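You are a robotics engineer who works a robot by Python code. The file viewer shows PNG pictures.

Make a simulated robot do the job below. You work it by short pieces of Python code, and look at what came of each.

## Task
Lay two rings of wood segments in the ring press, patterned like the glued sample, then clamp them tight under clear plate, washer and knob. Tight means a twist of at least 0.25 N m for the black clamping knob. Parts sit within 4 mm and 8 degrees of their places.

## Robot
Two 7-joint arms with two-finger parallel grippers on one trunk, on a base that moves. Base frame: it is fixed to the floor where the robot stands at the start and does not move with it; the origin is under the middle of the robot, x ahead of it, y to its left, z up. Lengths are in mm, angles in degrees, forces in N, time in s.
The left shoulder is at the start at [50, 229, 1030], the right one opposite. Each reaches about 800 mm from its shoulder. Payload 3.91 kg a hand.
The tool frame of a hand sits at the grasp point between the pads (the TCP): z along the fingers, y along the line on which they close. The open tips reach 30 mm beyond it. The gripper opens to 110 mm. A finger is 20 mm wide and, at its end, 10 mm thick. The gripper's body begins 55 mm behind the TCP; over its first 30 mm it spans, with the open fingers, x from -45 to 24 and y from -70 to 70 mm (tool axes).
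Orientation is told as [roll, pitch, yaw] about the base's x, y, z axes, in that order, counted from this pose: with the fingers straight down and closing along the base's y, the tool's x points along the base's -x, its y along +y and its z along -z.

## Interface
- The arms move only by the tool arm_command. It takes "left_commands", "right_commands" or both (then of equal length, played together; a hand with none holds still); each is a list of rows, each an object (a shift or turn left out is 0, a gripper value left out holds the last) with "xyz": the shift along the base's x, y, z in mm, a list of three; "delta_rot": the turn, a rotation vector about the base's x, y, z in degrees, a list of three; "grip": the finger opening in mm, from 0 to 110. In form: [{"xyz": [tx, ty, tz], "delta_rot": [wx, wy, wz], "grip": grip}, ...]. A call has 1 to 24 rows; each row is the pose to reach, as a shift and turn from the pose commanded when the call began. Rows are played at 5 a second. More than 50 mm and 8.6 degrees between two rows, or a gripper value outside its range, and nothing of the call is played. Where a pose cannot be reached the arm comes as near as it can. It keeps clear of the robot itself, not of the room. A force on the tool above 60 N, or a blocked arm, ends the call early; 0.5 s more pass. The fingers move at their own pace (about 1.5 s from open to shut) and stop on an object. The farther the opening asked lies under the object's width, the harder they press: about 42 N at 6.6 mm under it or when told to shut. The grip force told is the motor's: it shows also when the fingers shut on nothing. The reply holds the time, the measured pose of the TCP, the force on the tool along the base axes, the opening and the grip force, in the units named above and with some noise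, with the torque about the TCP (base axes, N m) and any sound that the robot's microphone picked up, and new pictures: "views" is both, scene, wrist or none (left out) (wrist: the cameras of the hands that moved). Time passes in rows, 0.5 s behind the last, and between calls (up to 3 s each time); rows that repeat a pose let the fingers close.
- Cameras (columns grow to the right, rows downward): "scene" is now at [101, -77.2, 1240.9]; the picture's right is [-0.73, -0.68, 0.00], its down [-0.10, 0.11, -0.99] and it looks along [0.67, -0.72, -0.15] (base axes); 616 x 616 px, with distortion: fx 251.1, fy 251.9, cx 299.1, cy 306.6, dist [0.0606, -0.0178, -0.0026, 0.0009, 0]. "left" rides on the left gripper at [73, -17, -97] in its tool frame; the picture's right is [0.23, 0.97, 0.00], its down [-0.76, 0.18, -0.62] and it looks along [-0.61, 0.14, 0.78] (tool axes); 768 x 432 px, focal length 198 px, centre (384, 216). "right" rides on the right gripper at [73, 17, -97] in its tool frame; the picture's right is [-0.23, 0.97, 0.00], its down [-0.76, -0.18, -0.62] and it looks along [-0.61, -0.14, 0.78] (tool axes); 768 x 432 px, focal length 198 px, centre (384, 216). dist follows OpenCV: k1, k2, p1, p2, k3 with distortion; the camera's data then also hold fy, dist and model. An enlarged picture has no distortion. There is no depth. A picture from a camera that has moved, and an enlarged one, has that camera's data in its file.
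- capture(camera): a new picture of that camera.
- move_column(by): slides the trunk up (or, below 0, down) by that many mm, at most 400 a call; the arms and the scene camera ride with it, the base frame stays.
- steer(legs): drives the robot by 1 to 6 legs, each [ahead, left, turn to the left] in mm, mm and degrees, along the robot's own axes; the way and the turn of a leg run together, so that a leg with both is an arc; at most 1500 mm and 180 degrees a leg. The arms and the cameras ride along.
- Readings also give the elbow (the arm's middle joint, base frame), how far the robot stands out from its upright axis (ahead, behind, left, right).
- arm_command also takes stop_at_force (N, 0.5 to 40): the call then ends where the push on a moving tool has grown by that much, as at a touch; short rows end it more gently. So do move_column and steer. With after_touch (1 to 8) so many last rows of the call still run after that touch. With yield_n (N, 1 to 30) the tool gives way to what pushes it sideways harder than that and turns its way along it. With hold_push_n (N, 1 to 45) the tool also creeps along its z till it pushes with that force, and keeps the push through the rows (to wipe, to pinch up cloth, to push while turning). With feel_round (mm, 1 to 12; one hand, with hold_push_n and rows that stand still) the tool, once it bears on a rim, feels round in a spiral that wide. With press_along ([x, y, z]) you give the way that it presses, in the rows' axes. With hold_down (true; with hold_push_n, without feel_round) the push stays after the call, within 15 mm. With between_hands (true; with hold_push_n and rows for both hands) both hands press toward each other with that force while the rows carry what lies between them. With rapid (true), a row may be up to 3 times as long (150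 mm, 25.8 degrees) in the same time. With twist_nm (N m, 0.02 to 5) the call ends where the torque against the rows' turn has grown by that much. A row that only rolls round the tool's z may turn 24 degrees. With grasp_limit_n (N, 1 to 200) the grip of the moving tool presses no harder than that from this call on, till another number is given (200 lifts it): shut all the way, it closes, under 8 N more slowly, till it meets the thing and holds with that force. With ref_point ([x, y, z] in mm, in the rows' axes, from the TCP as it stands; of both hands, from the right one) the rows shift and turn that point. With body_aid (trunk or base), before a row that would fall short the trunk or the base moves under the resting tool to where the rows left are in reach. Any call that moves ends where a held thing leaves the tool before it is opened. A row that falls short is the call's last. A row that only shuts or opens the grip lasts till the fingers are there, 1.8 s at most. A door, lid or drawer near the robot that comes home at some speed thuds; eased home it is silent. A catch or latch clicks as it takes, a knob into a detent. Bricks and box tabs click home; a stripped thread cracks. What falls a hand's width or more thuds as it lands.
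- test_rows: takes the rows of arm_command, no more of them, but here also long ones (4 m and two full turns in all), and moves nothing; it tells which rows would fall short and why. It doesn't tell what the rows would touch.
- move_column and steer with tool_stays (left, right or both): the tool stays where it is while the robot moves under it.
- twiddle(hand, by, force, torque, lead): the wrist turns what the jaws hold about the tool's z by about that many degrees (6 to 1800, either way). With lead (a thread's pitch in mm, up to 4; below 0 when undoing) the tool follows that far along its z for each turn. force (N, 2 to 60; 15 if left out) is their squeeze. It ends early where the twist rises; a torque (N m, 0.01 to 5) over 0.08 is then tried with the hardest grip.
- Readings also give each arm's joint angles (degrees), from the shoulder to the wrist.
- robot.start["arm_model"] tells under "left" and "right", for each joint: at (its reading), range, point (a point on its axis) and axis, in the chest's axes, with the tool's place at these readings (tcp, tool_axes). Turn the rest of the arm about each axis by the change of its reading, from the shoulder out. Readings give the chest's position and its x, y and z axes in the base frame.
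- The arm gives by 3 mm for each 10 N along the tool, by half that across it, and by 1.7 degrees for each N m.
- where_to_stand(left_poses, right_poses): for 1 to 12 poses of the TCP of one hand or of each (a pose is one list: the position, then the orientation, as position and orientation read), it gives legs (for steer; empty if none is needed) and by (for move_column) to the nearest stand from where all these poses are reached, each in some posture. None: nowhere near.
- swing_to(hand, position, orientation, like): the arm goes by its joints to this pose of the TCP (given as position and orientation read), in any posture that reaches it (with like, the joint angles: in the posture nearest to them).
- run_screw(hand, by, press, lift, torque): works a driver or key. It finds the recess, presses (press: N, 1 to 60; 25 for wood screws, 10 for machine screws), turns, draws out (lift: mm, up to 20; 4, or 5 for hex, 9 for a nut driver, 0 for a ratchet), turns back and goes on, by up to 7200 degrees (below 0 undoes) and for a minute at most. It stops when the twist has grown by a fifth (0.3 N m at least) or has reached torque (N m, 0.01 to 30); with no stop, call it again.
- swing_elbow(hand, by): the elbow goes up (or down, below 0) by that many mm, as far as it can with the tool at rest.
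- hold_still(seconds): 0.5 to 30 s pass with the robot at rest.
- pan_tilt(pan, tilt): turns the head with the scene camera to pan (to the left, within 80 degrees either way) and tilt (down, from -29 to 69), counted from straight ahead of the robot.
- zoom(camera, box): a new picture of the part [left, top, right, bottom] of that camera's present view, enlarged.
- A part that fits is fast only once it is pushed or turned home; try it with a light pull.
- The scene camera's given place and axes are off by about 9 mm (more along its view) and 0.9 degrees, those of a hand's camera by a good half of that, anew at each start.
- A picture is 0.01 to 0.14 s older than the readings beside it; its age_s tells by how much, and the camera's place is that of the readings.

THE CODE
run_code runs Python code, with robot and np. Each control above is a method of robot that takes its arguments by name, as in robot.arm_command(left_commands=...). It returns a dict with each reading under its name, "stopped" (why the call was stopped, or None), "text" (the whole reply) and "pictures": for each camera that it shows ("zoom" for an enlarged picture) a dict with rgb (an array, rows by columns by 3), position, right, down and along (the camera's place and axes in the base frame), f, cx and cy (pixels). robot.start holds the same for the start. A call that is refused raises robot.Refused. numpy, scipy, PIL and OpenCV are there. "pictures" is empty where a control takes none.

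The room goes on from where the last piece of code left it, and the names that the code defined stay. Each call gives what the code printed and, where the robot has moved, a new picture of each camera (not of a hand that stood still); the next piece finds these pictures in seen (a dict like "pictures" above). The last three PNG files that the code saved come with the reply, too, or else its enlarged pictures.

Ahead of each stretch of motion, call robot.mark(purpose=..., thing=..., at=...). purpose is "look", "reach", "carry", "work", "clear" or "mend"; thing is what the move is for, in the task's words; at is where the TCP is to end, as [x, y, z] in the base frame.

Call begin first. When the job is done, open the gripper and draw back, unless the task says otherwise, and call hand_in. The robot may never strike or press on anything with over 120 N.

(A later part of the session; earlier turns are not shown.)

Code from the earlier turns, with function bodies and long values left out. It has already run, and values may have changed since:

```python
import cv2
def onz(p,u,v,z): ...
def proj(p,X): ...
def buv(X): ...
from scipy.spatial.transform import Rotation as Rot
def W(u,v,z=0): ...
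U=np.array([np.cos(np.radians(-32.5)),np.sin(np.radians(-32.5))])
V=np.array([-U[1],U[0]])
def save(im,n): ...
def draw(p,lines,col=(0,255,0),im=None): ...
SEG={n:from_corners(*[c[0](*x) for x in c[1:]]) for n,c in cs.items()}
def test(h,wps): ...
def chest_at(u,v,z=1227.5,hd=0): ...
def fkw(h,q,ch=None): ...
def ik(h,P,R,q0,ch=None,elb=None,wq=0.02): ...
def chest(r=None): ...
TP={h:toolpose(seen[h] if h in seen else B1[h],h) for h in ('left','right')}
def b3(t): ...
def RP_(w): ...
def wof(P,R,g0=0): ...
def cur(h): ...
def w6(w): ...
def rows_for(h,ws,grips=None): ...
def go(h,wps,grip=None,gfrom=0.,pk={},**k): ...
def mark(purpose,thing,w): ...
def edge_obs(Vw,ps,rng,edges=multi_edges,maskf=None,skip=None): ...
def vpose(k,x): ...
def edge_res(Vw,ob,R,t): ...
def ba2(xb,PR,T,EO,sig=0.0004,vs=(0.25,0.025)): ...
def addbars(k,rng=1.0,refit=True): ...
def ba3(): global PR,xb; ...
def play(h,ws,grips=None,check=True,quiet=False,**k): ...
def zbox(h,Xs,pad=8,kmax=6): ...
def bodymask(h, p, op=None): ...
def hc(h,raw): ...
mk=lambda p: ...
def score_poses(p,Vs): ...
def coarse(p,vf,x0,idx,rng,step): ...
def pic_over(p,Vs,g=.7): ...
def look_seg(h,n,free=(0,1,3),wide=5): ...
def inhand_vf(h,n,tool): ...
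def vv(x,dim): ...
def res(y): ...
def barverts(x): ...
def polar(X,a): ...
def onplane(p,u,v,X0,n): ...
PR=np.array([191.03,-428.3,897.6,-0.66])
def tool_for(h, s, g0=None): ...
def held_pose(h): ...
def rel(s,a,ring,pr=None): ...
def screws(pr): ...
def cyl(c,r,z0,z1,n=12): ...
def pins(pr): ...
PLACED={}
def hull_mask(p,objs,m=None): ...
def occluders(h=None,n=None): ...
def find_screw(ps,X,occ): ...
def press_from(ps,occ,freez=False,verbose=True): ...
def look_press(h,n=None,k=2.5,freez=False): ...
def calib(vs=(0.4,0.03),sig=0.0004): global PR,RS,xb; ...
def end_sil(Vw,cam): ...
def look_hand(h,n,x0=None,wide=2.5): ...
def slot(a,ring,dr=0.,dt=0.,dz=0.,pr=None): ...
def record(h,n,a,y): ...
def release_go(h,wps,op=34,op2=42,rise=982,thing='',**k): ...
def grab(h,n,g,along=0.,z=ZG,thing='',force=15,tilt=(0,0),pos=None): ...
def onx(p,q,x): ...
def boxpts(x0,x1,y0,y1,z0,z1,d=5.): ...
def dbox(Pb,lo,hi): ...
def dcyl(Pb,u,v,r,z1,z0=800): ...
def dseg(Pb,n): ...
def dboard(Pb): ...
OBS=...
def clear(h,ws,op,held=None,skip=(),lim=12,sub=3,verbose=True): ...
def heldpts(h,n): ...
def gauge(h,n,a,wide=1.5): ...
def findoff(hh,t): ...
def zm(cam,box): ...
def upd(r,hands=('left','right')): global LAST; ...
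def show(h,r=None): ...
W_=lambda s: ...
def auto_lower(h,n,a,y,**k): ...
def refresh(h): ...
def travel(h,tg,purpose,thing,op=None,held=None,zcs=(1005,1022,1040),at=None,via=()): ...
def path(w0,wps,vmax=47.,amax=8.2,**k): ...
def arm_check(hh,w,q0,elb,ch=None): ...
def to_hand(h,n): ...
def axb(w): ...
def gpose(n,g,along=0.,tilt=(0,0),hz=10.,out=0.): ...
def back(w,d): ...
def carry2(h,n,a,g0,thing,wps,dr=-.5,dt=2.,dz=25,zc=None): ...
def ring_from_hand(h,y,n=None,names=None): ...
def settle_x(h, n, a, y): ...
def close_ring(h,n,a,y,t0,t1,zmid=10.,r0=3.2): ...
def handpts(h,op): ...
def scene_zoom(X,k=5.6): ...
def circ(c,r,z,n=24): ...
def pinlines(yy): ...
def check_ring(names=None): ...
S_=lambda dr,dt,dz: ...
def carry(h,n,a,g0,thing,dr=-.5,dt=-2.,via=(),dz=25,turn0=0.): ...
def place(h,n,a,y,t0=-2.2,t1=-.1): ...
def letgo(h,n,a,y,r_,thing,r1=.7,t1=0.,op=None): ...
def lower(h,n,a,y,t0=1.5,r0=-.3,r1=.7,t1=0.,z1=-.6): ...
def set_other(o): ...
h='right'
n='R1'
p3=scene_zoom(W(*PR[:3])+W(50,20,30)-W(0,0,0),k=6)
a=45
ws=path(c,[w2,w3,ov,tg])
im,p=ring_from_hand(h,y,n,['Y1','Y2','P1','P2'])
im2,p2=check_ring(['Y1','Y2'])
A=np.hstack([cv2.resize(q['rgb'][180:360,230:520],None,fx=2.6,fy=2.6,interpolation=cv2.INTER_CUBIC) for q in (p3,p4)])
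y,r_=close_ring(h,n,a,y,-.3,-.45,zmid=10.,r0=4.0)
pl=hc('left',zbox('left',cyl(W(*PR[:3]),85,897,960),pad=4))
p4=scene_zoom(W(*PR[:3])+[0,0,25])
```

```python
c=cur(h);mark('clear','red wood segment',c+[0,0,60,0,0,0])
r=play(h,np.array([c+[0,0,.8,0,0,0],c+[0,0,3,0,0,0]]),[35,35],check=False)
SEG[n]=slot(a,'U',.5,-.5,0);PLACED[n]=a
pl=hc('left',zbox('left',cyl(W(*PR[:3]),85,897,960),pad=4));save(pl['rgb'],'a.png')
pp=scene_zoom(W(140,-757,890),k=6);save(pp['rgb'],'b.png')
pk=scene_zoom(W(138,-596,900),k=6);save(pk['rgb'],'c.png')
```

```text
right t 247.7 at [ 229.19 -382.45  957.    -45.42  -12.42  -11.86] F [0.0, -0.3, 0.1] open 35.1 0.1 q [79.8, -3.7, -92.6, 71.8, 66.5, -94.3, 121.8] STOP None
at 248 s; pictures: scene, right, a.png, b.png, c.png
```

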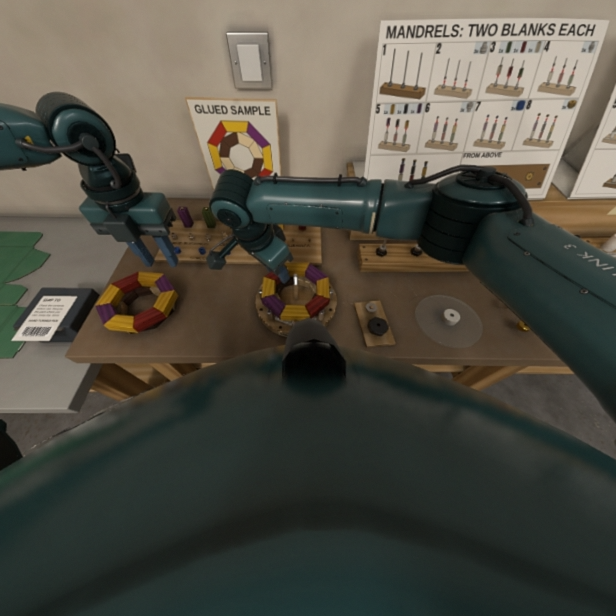

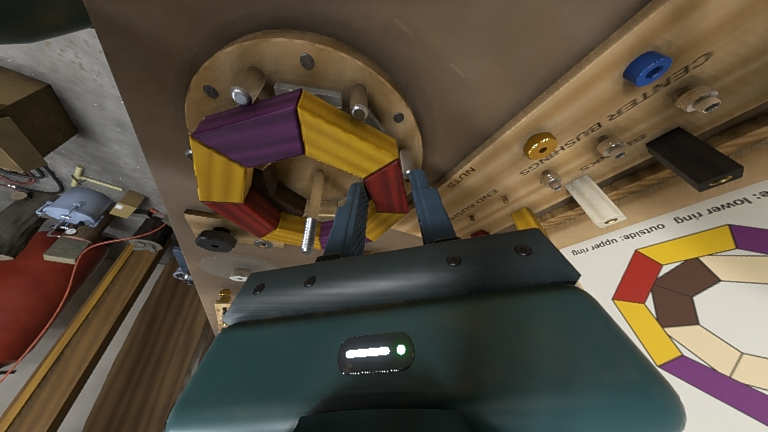

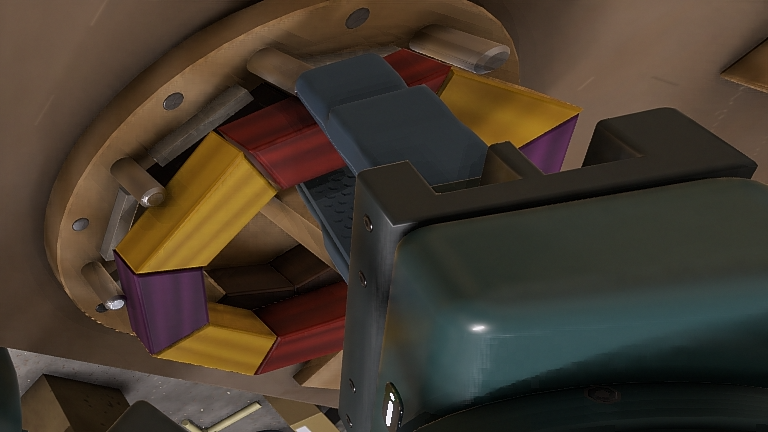

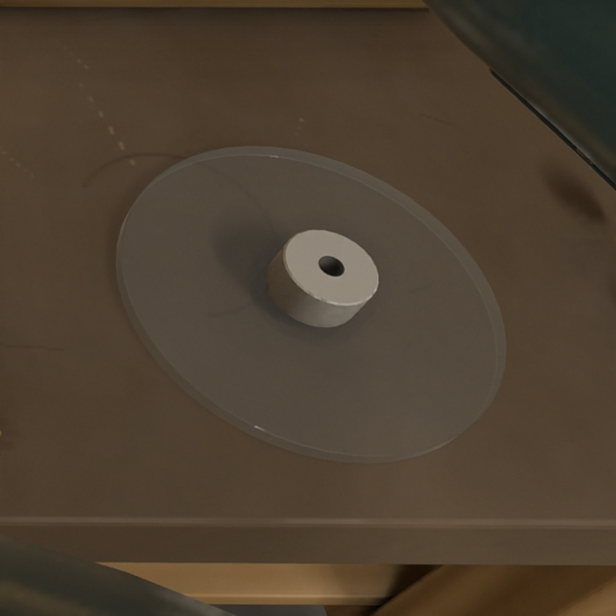

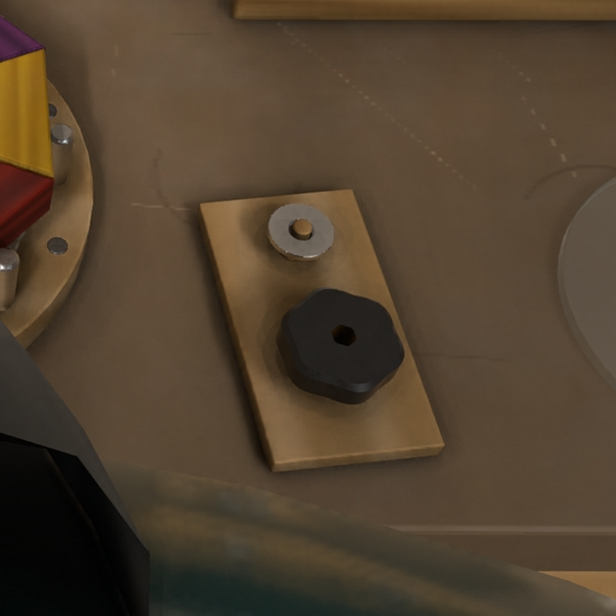

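```python
from scipy.optimize import least_squares
from scipy.ndimage import map_coordinates,gaussian_filter
def edge_pts(p,Xs,Ns,rng,sign=0,sig=1.0,mask=None,thr=1.5):
    # search along the projected normals for the strongest edge; returns pixel points
    g=gaussian_filter(p['rgb'].astype(float),(sig,sig,0));q=proj(p,Xs);qn=proj(p,Xs+Ns*rng)-q;out=[];idx=[]
    T=np.cross([0,0,1.],Ns);qt=proj(p,Xs+T*.1)-q;qt/=np.linalg.norm(qt,axis=1)[:,None]+1e-9
    H,Wd=g.shape[:2]
    for i in range(len(Xs)):
        nn=np.array([qt[i,1],-qt[i,0]]);L=qn[i]@nn
        if L<0: nn=-nn;L=-L
        L=max(L,2.5);s=np.arange(-L,L+.01,.25);P=q[i]+s[:,None]*nn
        if P.min()<2 or P[:,0].max()>Wd-3 or P[:,1].max()>H-3: continue
        if mask is not None and mask[P[:,1].astype(int),P[:,0].astype(int)].any(): continue
        pr=np.mean([np.stack([map_coordinates(g[...,c],[P[:,1]-.5+o*qt[i,1],P[:,0]-.5+o*qt[i,0]],order=1) for c in range(3)],1) for o in(-1,0,1)],0)
        d=np.gradient(pr,.25,axis=0);m=np.linalg.norm(d,axis=1) if sign==0 else sign*d.sum(1)/1.73
        k=m.argmax()
        if m[k]<thr or k in(0,len(s)-1): continue
        lo,hi=max(k-4,0),min(k+5,len(s));wgt=np.maximum(m[lo:hi]-.7*m[k],0);out.append(q[i]+nn*(s[lo:hi]@wgt/wgt.sum()));idx.append(i)
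    return np.array(out),idx
def fit_circle(p,c,r,z,rngs=(2,.8),sign=0,arc=(0,360),n=48,mask=None,fixr=False,sig=1.0,thr=1.5):
    # c in bench uv; returns bench centre, radius, rms, count, pixel points
    x=np.array([c[0],c[1],r],float)
    for rng in rngs:
        t=np.radians(np.linspace(arc[0],arc[1],n,endpoint=False));Ns=np.cos(t)[:,None]*np.r_[U,0]+np.sin(t)[:,None]*np.r_[V,0]
        q,idx=edge_pts(p,W(x[0],x[1],z)+Ns*x[2],Ns,rng,sign,sig,mask,thr)
        B=np.array([buv(onz(p,*k,z))[:2] for k in q])
        f=lambda x:np.r_[np.linalg.norm(B-x[:2],axis=1)-x[2],(x[2]-r)*(30 if fixr else 0)]
        s=least_squares(f,x,loss='cauchy',f_scale=.15);x=s.x;e=np.abs(s.fun[:-1])
    return x,float(np.median(e)),int((e<.3).sum()),q
def cdraw(p,cs,im=None,col=(0,255,0)): return draw(p,[circ(W(c[0],c[1],0),r,z,48) for c,r,z in cs],col,im)
hb=buv(onz(pp,331,266,901));print(hb)
x,e,m,q=fit_circle(pp,hb,15.5,901,sign=-1);print('hub top',x,e,m)
x2,e,m,q=fit_circle(pp,hb,4.2,901,sign=1,rngs=(1.5,.7));print('hole',x2,e,m)
x3,e,m,q=fit_circle(pp,x,64,879.5,arc=(100,260),rngs=(3,1.2),thr=.7);print('plate bottom',x3,e,m)
x4,e,m,q=fit_circle(pp,x,64,884,arc=(-80,80),rngs=(3,1.2),thr=.7,sign=-1);print('plate top',x4,e,m)
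im=cdraw(pp,[(x,x[2],901),(x,x2[2],901),(x,x[2],884),(x,65,879.5),(x,65,884)]);save(cv2.resize(im[100:500,80:540],None,fx=2,fy=2,interpolation=cv2.INTER_CUBIC),'a.png')
pr=hc('right',zbox('right',np.vstack([cyl(W(140,-757,0),66,880,902),cyl(W(112,-598,0),25,880,912)]),pad=4));save(cdraw(pr,[(x,x[2],901),(x,65,879.5)]),'b.png')
print(buv(pp['position']))
```

```text
[ 140.17 -757.66  901.  ]
hub top [ 139.63 -757.47   15.95] 0.055280356427127586 43
hole [ 140.12 -757.77    4.27] 0.015660970070670466 48
plate bottom [ 139.41 -757.41   65.42] 0.09764250315572554 44
plate top [ 140.35 -758.24   66.22] 0.06689944089198008 33
[-153.23 -436.86 1357.86]
at 248 s; pictures: a.png, b.png
```

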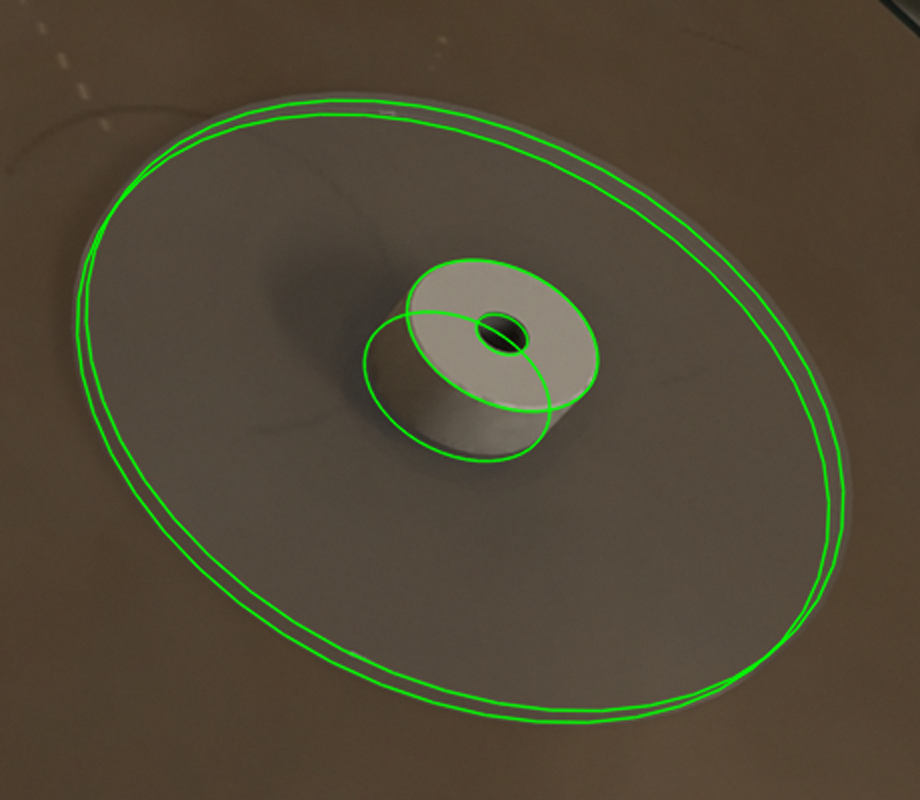

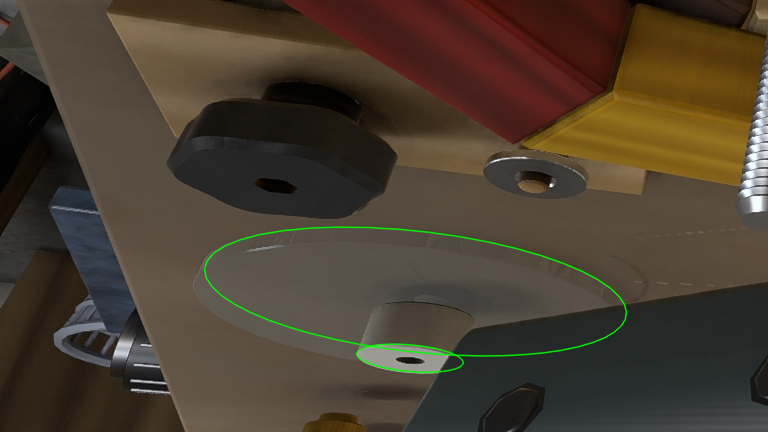

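```python
HUB=np.array([140.,-757.6,901.5])
c=cur(h);tg=np.array([HUB[0],HUB[1],952,-40,0,0]);w1=c.copy();w1[2]+=22;w2=back(w1,42);ov=tg.copy();ov[2]=1000
mid=np.array([195,-520,1022,-43,-6,-6])
ws=path(c,[w1,w2,mid,ov,tg]);print(len(ws));clear(h,ws[1:],46,lim=20)
print(robot.test_rows(right_commands=rows_for(h,ws))['text'][:300])
mark('reach','clear plate',np.r_[HUB[:2],919]);r=play(h,ws,[None]*3+[48]*(len(ws)-3))
im2,p2=check_ring();save(im2,'b.png')
p=hc(h,zbox(h,cyl(W(*HUB),30,880,902),pad=4))
x,e,m,q=fit_circle(p,HUB,15.5,901.5,sign=-1,mask=p['mask']);print('hub top',x,e,m)
x2,e,m,q=fit_circle(p,x,4.2,901.5,sign=1,rngs=(1.5,.7));print('hole',x2,e,m)
save(cdraw(p,[(x2,16,901.5),(x2,x2[2],901.5),(x2,16,885.5)]),'a.png')
```

```text
13
clearance {'rod': 9.4}
every row is in reach
right t 250.7 at [ 138.96 -758.05  951.    -40.19   -0.11   -0.18] F [-1.0, 0.2, 0.4] open 48.3 0.1 q [69.6, 70.4, -82.2, 115.0, 78.9, -82.4, 85.3] STOP None
P2 -45 [ 1.15  0.03  0.   -0.1 ] 0.09 47
Y3 -90 [ 0.21  0.59  0.   -0.32] 0.09 50
R2 -135 [ 0.23 -0.93  0.    0.02] 0.06 47
Y4 180 [ 0.62 -0.6   0.    0.73] 0.11 45
P1 135 [0.57 0.08 0.   0.18] 0.04 34
Y1 90 [ 0.52 -1.03  0.    0.33] 0.06 49
Y2 0 [ 1.96 -1.14  0.   -0.55] 0.11 51
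R1 45 [ 1.   -0.45  0.    0.53] 0.07 48
hub top [ 140.71 -756.94   15.95] 0.02990913378505944 45
hole [ 140.89 -757.16    4.37] 0.010181060799371977 48
at 251 s; pictures: scene, right, b.png, a.png
```

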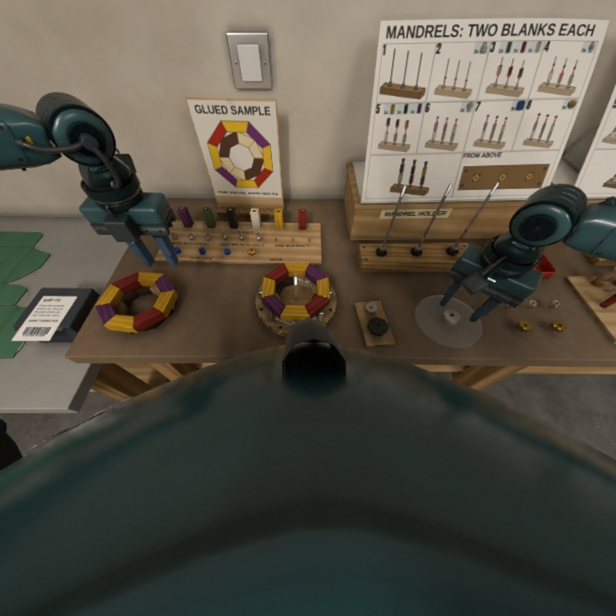

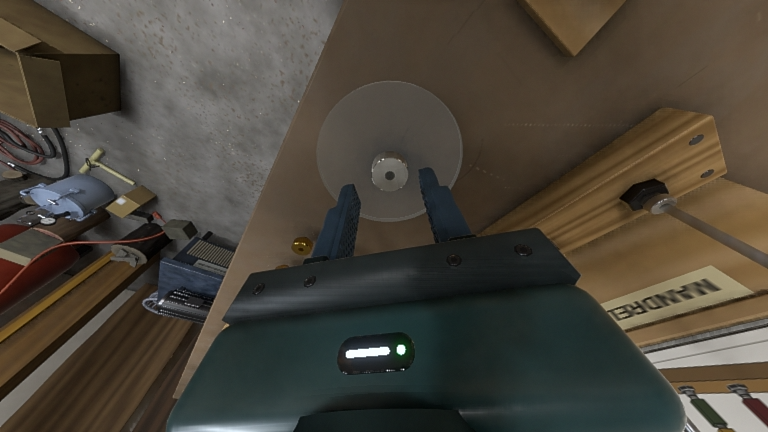

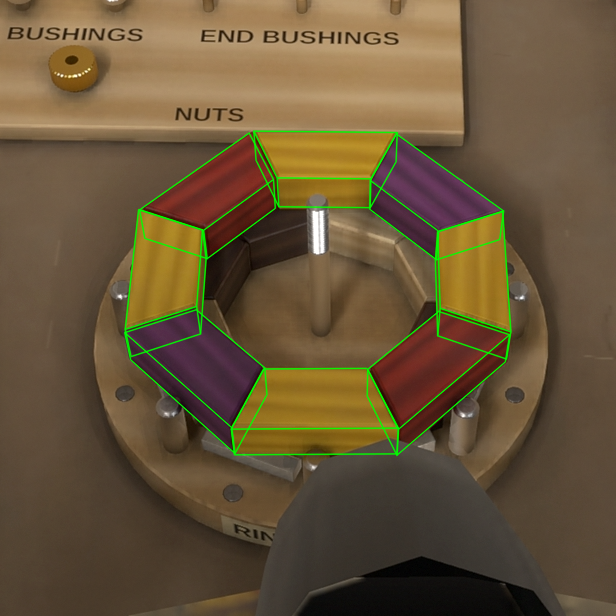

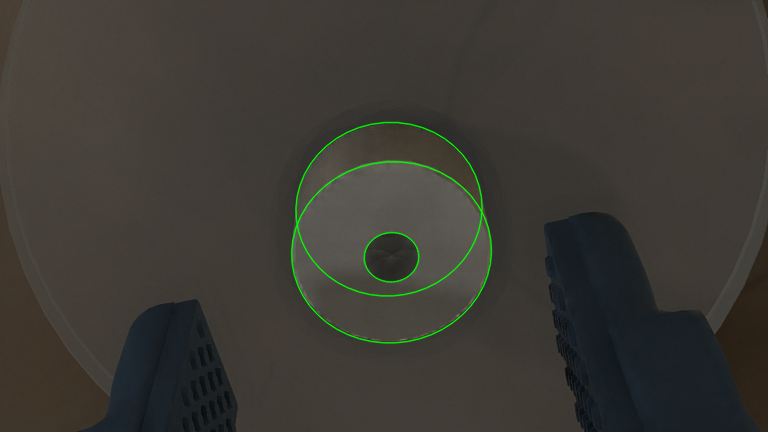

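```python
pc=zm('scene',[185,95,295,205]);save(pc['rgb'],'a.png')
pl=hc('left',zbox('left',cyl(W(*PR[:3]),85,897,960),pad=4));save(pl['rgb'],'b.png')
pt=scene_zoom(W(PR[0],PR[1],965),k=6);im=cdraw(pt,[(PR,3.0,977),(PR,4,976),(PR,4,951),(PR,4,897.5)])
save(np.hstack([cv2.resize(q[250:470,260:360],None,fx=4,fy=4,interpolation=cv2.INTER_CUBIC) for q in(pt['rgb'],im)]),'c.png')
```

```text
at 251 s; pictures: a.png, b.png, c.png
```

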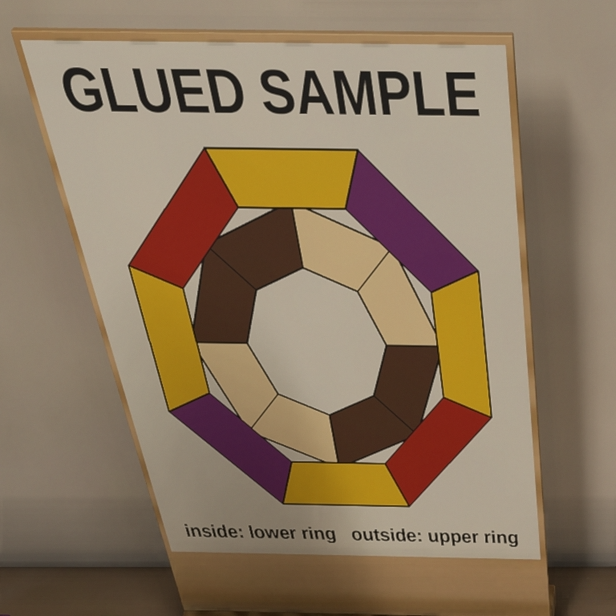

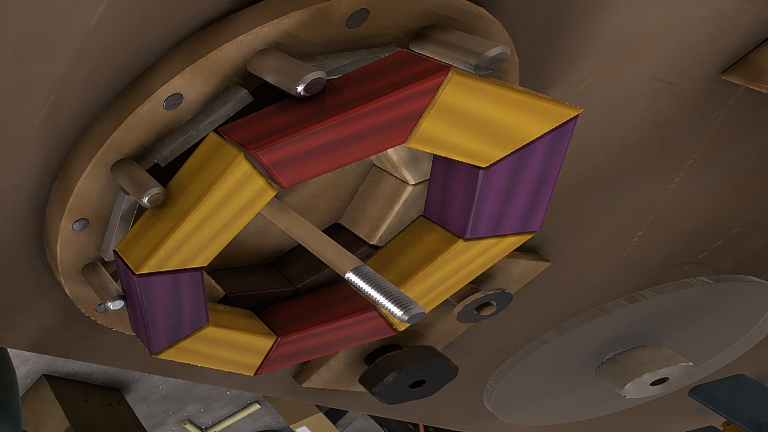

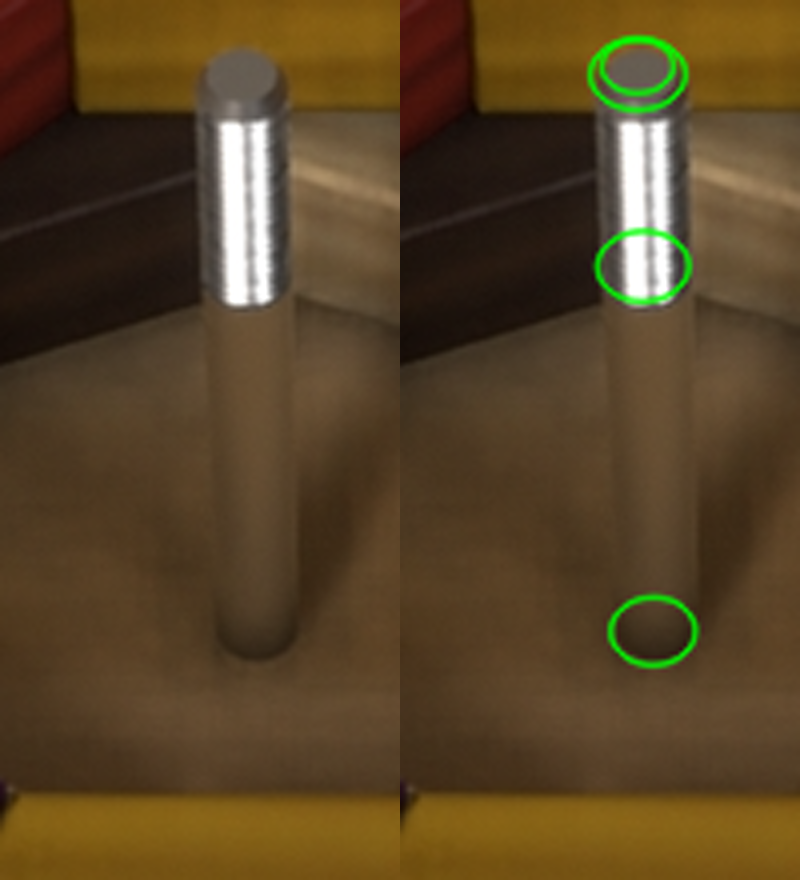

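```python
HUB[:2]=x2[:2]
w=np.array([HUB[0],HUB[1],919.3,-40,0,0])
r=grab(h,'R1',None,pos=w,thing='clear plate',force=30)
def fit_rigid(ps,circs,X0,Rm,free=(0,1,2),rngs=(1.5,.7),verbose=True,prior=.05):
    # circs: (radius,dz,sign,arc) about the axis Rm[:,2] through X0; fit the shift of X0 (in Rm axes) and two tilts
    x=np.zeros(5)
    def pts(x,r,dz,t):
        R_=Rm@Rot.from_rotvec(np.radians([x[3],x[4],0])).as_matrix();N=np.c_[np.cos(t),np.sin(t),0*t]@R_.T
        return X0+Rm@x[:3]+N*r+R_[:,2]*dz,N
    for rng in rngs:
        obs=[]
        for p in ps:
            for (r,dz,sg,arc) in circs:
                if isinstance(arc,str):
                    d=(np.array(p['position'])-X0)@Rm;a0=np.degrees(np.arctan2(d[1],d[0]))+(180 if arc=='far' else 0);ar=(a0-75,a0+75)
                else: ar=arc
                t=np.radians(np.linspace(ar[0],ar[1],40,endpoint=False));Xs,N=pts(x,r,dz,t)
                q,idx=edge_pts(p,Xs,N,rng,sg,1.0,p.get('mask'),.8)
                if len(idx): obs.append((p,r,dz,t[idx],q))
        def res(z):
            xx=x.copy();xx[list(free)]=z;o=[]
            for p,r,dz,t,q in obs:
                a=proj(p,pts(xx,r,dz,t)[0]);b=proj(p,pts(xx,r,dz,t+.01)[0])-a;b/=np.linalg.norm(b,axis=1)[:,None]
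                o.append(((q-a)[:,0]*b[:,1]-(q-a)[:,1]*b[:,0]))
            return np.r_[np.concatenate(o),z*prior]
        s=least_squares(res,x[list(free)],loss='cauchy',f_scale=.5);x[list(free)]=s.x
    e=np.abs(s.fun[:-len(free)])
    if verbose: print('fit',x,'med px',np.median(e).round(2),'inl',(e<.8).sum(),'/',len(e))
    tt=np.linspace(0,2*np.pi,49)
    return X0+Rm@x[:3],x,[pts(x,r,dz,tt)[0] for r,dz,_,_ in circs]
RB=np.stack([np.r_[U,0],np.r_[V,0],[0,0,1.]],1)
p=hc(h,zbox(h,cyl(W(*HUB),66,880,886),pad=4));save(p['rgb'],'b.png')
p1=hc(h,zbox(h,cyl(W(*HUB),17,880,902),pad=4))
PLC=[(16,0,0,'far'),(16,0,0,'near'),(4.35,0,1,(0,360)),(16,-16,0,'near')]
X,x,L=fit_rigid([p1],PLC,W(*HUB),RB);print(buv(X),p1['tool'][1].T@(X-p1['tool'][0]));save(draw(p1,L),'a.png')
```

```text
right t 252.4 at [ 140.96 -758.2   919.6   -40.24   -0.01    0.42] F [-0.2, 0.4, -0.4] open 30.7 27.9 q [66.3, 68.4, -83.7, 112.0, 76.2, -79.0, 84.8] STOP None
fit [-0.61 -0.94 -1.16  0.    0.  ] med px 0.56 inl 75 / 136
[ 140.28 -758.1   900.34] [ 0.48 -0.26 19.26]
at 252 s; pictures: scene, right, b.png, a.png
```

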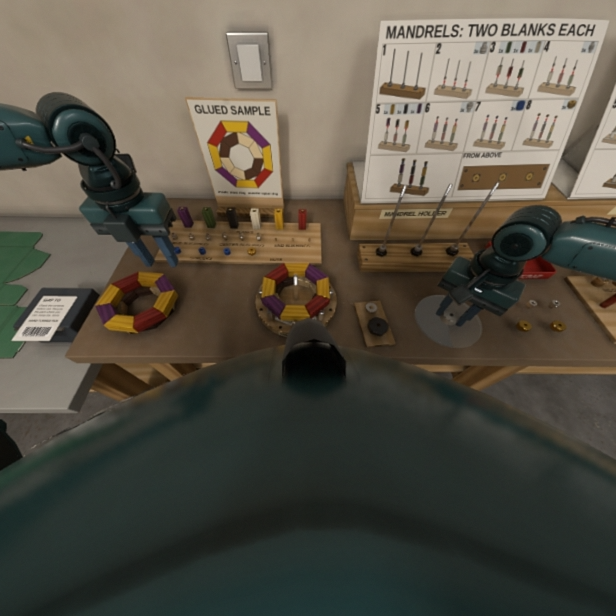

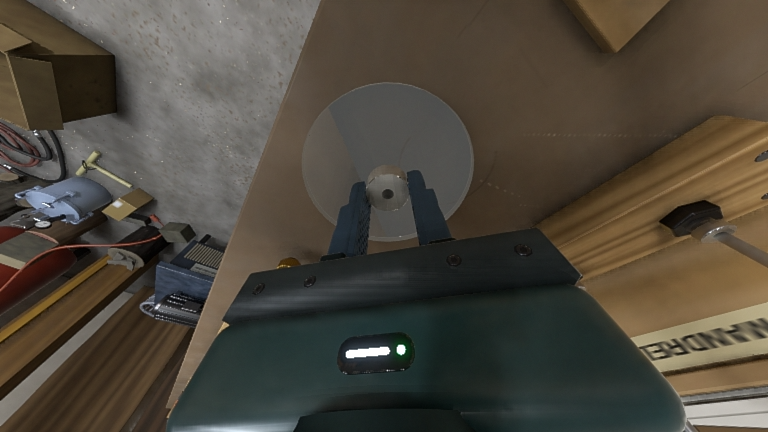

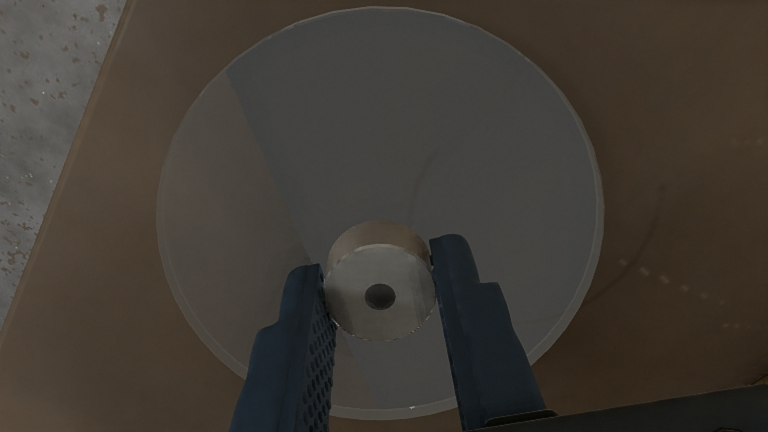

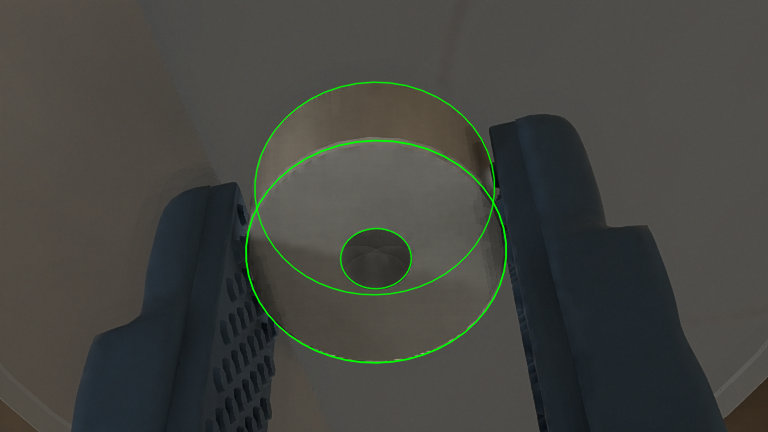

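```python
PLC=[(16,-.3,0,'far'),(4.35,0,1,(0,360)),(16,-16,0,'near'),(66,-22,-1,'near'),(66,-16,-1,'far')]
X,x,L=fit_rigid([p,p1],PLC,W(*HUB),RB,rngs=(2,1,.6));P_,Rt=p['tool'];HP=Rt.T@(X-P_);AXT=Rt.T@np.array([0,0,1.]);print(buv(X),HP,AXT);save(draw(p,L),'a.png')
def tool_for_pt(pt,Xb,g,tilt=(0,0)):
    w=np.array([0,0,0,g,*tilt],float);Xw=W(*Xb[:3])-RP_(w)@pt;w[:3]=buv(Xw);return w
c=cur(h);tg=tool_for_pt(HP,[PR[0],PR[1],982+22],c[3],c[4:]);print(c,tg)
up=c.copy();up[2]=975;m1=c+(tg-c)*.45;m1[2]=1036;ov=tg.copy();ov[2]=1036
ws=path(c,[up,m1,ov,tg],vmax=40,ease=(2,3));print(len(ws))
t=np.linspace(0,2*np.pi,72);held=np.vstack([np.c_[r*np.cos(t),r*np.sin(t),0*t+HP[2]+22] for r in (66,55,44,33,22,11,5)])
clear(h,ws,31,held,skip=['hub'],lim=30)
print(robot.test_rows(right_commands=rows_for(h,ws))['text'][:300])
```

```text
fit [-0.81 -0.69 -0.44  0.    0.  ] med px 0.27 inl 200 / 238
[ 140.09 -757.85  901.06] [ 0.79 -0.2  18.55] [ 0.01 -0.   -1.  ]
[ 140.96 -758.2   919.6   -40.24   -0.01    0.42] [ 190.83 -427.81 1022.54  -40.24   -0.01    0.42]
13
clearance {'rod': 5.0}
every row is in reach
at 252 s; pictures: scene, a.png
```

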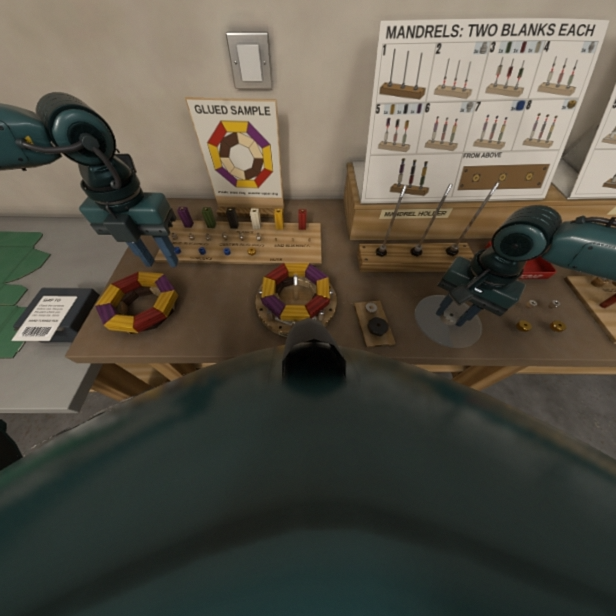

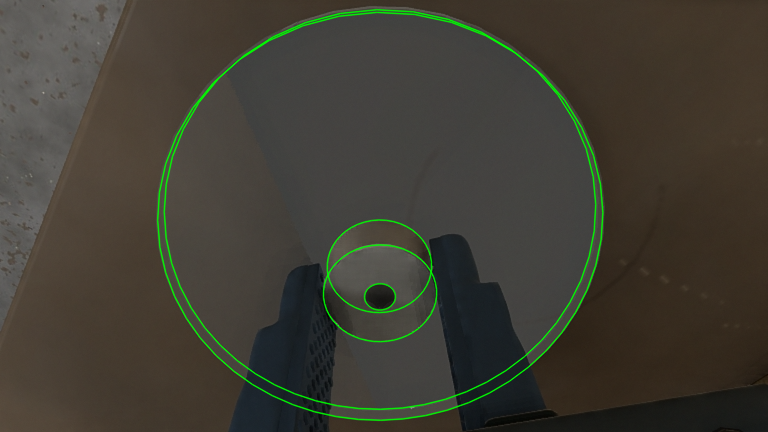

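```python
mark('carry','clear plate',tool_for_pt(HP,[PR[0],PR[1],959.5],c[3]));r=play(h,ws);print(r['right_ft_torque'] if 'right_ft_torque' in r else [k for k in r])
del OBS['hub']
def plate_now():
    P_,Rt=TP[h];X0=P_+Rt@HP
    p=hc(h,zbox(h,cyl(X0,66,X0[2]-22,X0[2]-16),pad=4));p1=hc(h,zbox(h,cyl(X0,17,X0[2]-22,X0[2]),pad=4))
    X,x,L=fit_rigid([p,p1],PLC,X0,RB,rngs=(1.5,.7));hp=p['tool'][1].T@(X-p['tool'][0]);print('hub',buv(X),'in hand',hp);return X,hp,p,L
X,hp,p,L=plate_now();save(draw(p,L),'a.png')
ps,y=look_press(h,None,freez=True)
pl=hc('left',zbox('left',cyl(W(*PR[:3]),20,965,1005),pad=4));save(pl['rgb'],'b.png')
pt=scene_zoom(W(PR[0],PR[1],980),k=6);save(pt['rgb'],'c.png')
```

```text
right t 255.5 at [ 190.8  -426.24 1023.4   -40.29    0.21    0.09] F [-0.5, 0.0, -1.5] open 30.6 27.9 q [83.0, 11.9, -82.7, 89.3, 83.2, -95.5, 117.1] STOP None
['stopped', 'text', 't', 'left_position', 'left_orientation', 'left_ft_force', 'left_torque', 'left_opening', 'left_gripper_force', 'left_joint angles', 'left_elbow', 'right_position', 'right_orientation', 'right_ft_force', 'right_torque', 'right_opening', 'right_gripper_force', 'right_joint angles', 'right_elbow', "right joints allow a turn about the tool's z of", 'trunk travel left (down, up)', 'robot x, y, heading', 'stands out', 'chest position', 'chest axes', 'head pan, tilt', 'stops so far', 'pictures']
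fit [ 0.08 -0.14 -0.38  0.    0.  ] med px 0.26 inl 196 / 242
hub [ 190.11 -425.95 1004.47] in hand [ 0.64 -0.26 18.93]
press [ 190.55 -428.17  897.53   -0.67] d [ 0.58 -0.71  0.   -0.  ] screws [2] rms 0.0
at 255 s; pictures: scene, right, a.png, b.png, c.png
```

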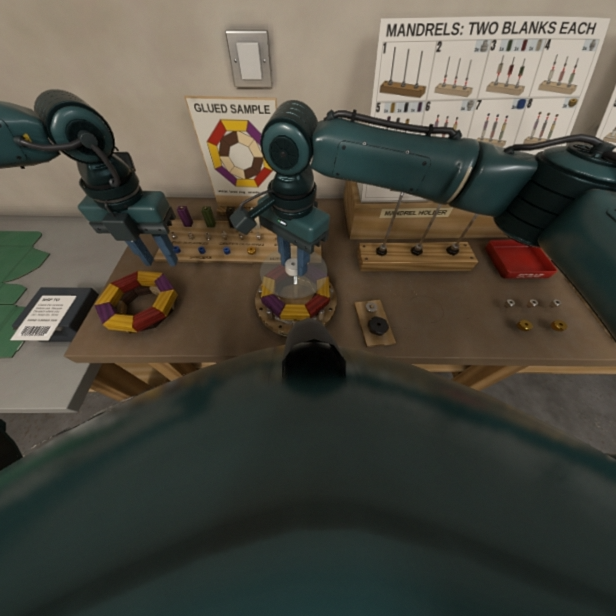

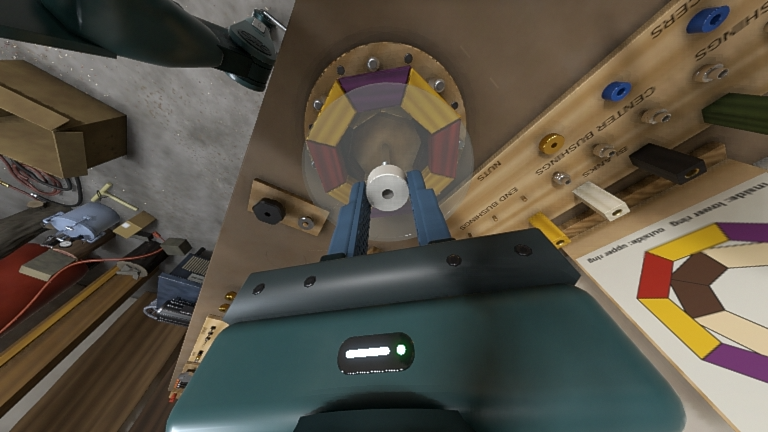

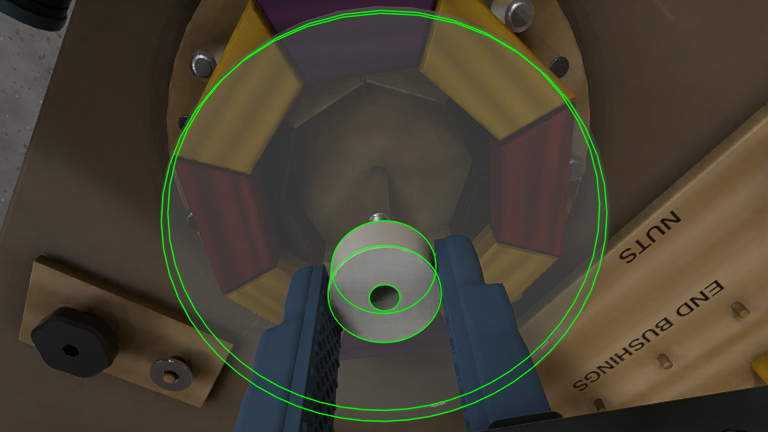

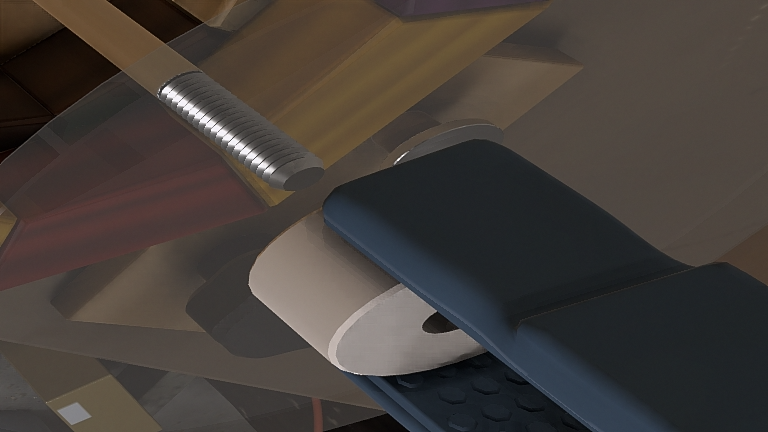

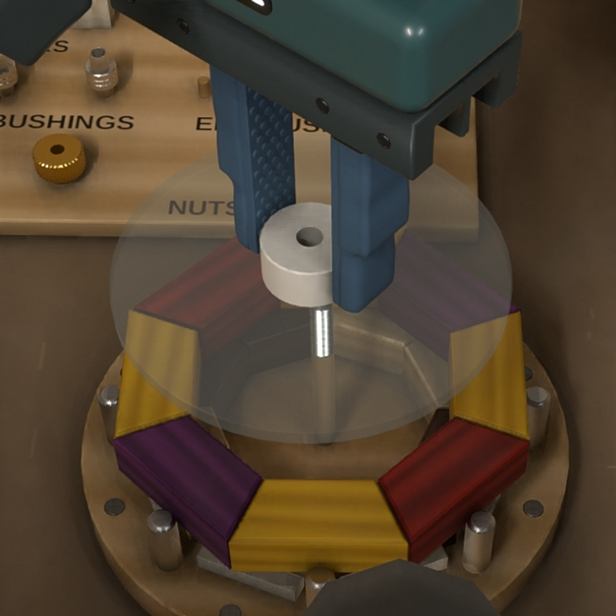

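```python
def rod_off(p,c,z0,z1,r=4.0,rng=2.0,n=14):
    # lateral offset of a vertical cylinder's silhouette from axis c (bench uv); returns unit normal (bench) and offset
    C=W(c[0],c[1],0);d=(np.array(p['position'])-C)[:2];d/=np.linalg.norm(d);nn=np.array([-d[1],d[0],0]);zs=np.linspace(z0,z1,n);res=[]
    g=gaussian_filter(p['rgb'].astype(float),(1,1,0));s=np.arange(-r-rng,r+rng+.01,.05)
    pr=np.mean([np.stack([map_coordinates(g[...,k],(proj(p,C+[0,0,z]+s[:,None]*nn)[:,::-1]-.5).T,order=1) for k in range(3)],1) for z in zs],0)
    m=np.linalg.norm(np.gradient(pr,axis=0),axis=1);return np.array([nn[:2]@U,nn[:2]@V]),s,m,pr
def unroll(p,c,z0,z1,w=22,s=16):
    C=W(c[0],c[1],0);d=(np.array(p['position'])-C)[:2];d/=np.linalg.norm(d);nn=np.array([-d[1],d[0],0])
    xs=np.arange(-w,w,1/s)+.5/s;zs=np.arange(z1,z0,-1/s)-.5/s;G=C+xs[None,:,None]*nn+zs[:,None,None]*np.array([0,0,1.])
    q=(proj(p,G.reshape(-1,3))-.5).reshape(len(zs),len(xs),2).astype(np.float32);im=cv2.remap(p['rgb'],q[...,0],q[...,1],cv2.INTER_CUBIC)
    return im,np.array([nn[:2]@U,nn[:2]@V])
def ugrid(im,z1,w=22,s=16,xs=(-16,-4,0,4,16),g=.8):
    im=(255*(im/255.)**g).astype(np.uint8)
    for x in xs:
        X=int((x+w)*s)
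        for yy in range(0,im.shape[0],12): cv2.line(im,(X,yy),(X,yy+3),(0,255,0),1)
    for z in range(int(z1//10*10),0,-10):
        Y=int((z1-z)*s)
        if Y<im.shape[0]: cv2.putText(im,str(z),(2,Y+4),0,.45,(255,255,0),1);cv2.line(im,(40,Y),(55,Y),(255,255,0),1)
    return im
ims=[]
for q in (pt,pl):
    im,nn=unroll(q,PR,945,1020,s=12);print('right of picture = bench',nn);ims.append(ugrid(im,1020,s=12))
save(np.hstack(ims),'a.png')
Xh=W(*PR[:2],1004.5)
for nm,q in (('scene',pt),('left',pl)):
    Xq,x,L=fit_rigid([q],[(16,-.6,0,'near'),(4.35,0,1,(0,360)),(16,-16,0,'near')],W(190.1,-425.5,1004.5),RB,free=(0,1),rngs=(2.5,1,.6));print(nm,buv(Xq));save(draw(q,L),nm+'.png')
print(press_from([pt],occluders())[0])
```

```text
right of picture = bench [ 0.03 -1.  ]
right of picture = bench [-0.96  0.3 ]
fit [0.53 0.93 0.   0.   0.  ] med px 0.3 inl 77 / 91
scene [ 190.63 -424.57 1004.5 ]
fit [ 0.74 -1.84  0.    0.    0.  ] med px 1.21 inl 14 / 37
left [ 190.84 -427.34 1004.5 ]
press [ 189.61 -427.74  897.53   -0.62] d [-0.35 -0.28  0.    0.05] screws [2, 5] rms 0.09
[ 189.61 -427.74  897.53   -0.62]
at 255 s; pictures: a.png, scene.png, left.png
```

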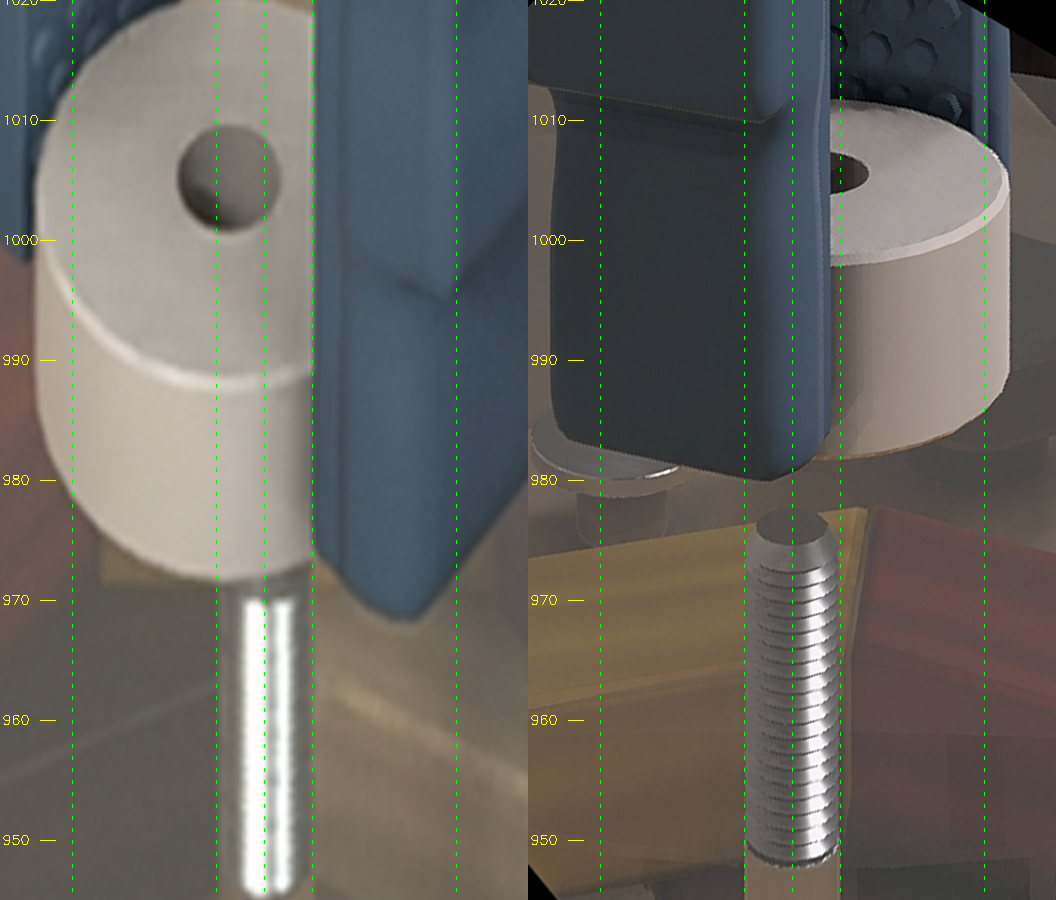

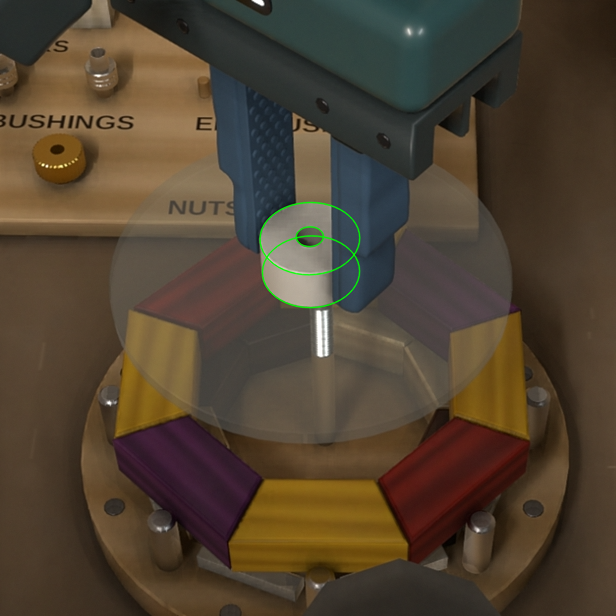

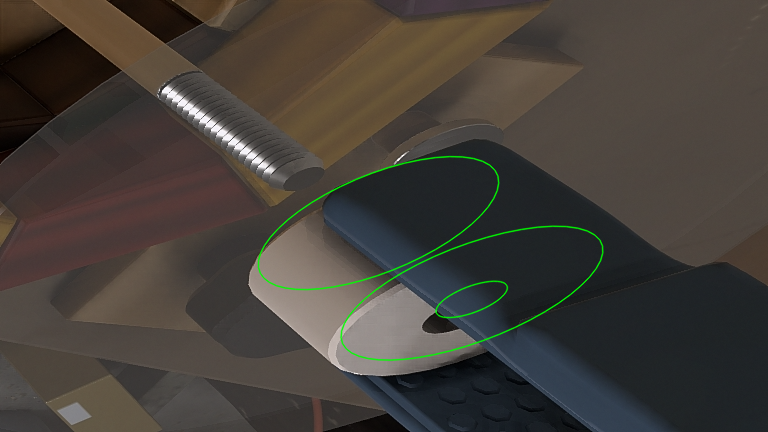

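```python
c=cur(h);w=c+[1.2,-3.1,-5,0,0,0]
r=play(h,np.array([c+(w-c)*[.8,.8,.5,1,1,1],w]),check=False)
def two_views(z0=945,z1=1020,zc=980,xs=(-16,-4,0,4,16),w=22,s=12,rr=20):
    pl=hc('left',zbox('left',cyl(W(*PR[:3]),rr,zc-15,zc+25),pad=4));pt=scene_zoom(W(PR[0],PR[1],zc),k=6);ims=[]
    for q in (pt,pl):
        im,nn=unroll(q,PR,z0,z1,w=w,s=s);print('right of picture = bench',nn);ims.append(ugrid(im,z1,w=w,s=s,xs=xs))
    return np.hstack(ims),pt,pl
im,pt,pl=two_views();save(im,'a.png')
```

```text
right t 256.2 at [ 191.29 -430.55 1018.5   -40.25    0.3     0.12] F [1.0, 0.2, -1.6] open 30.6 27.8 q [82.5, 12.5, -82.9, 89.2, 82.8, -95.1, 116.4] STOP None
right of picture = bench [ 0.03 -1.  ]
right of picture = bench [-0.95  0.3 ]
at 256 s; pictures: scene, right, a.png
```

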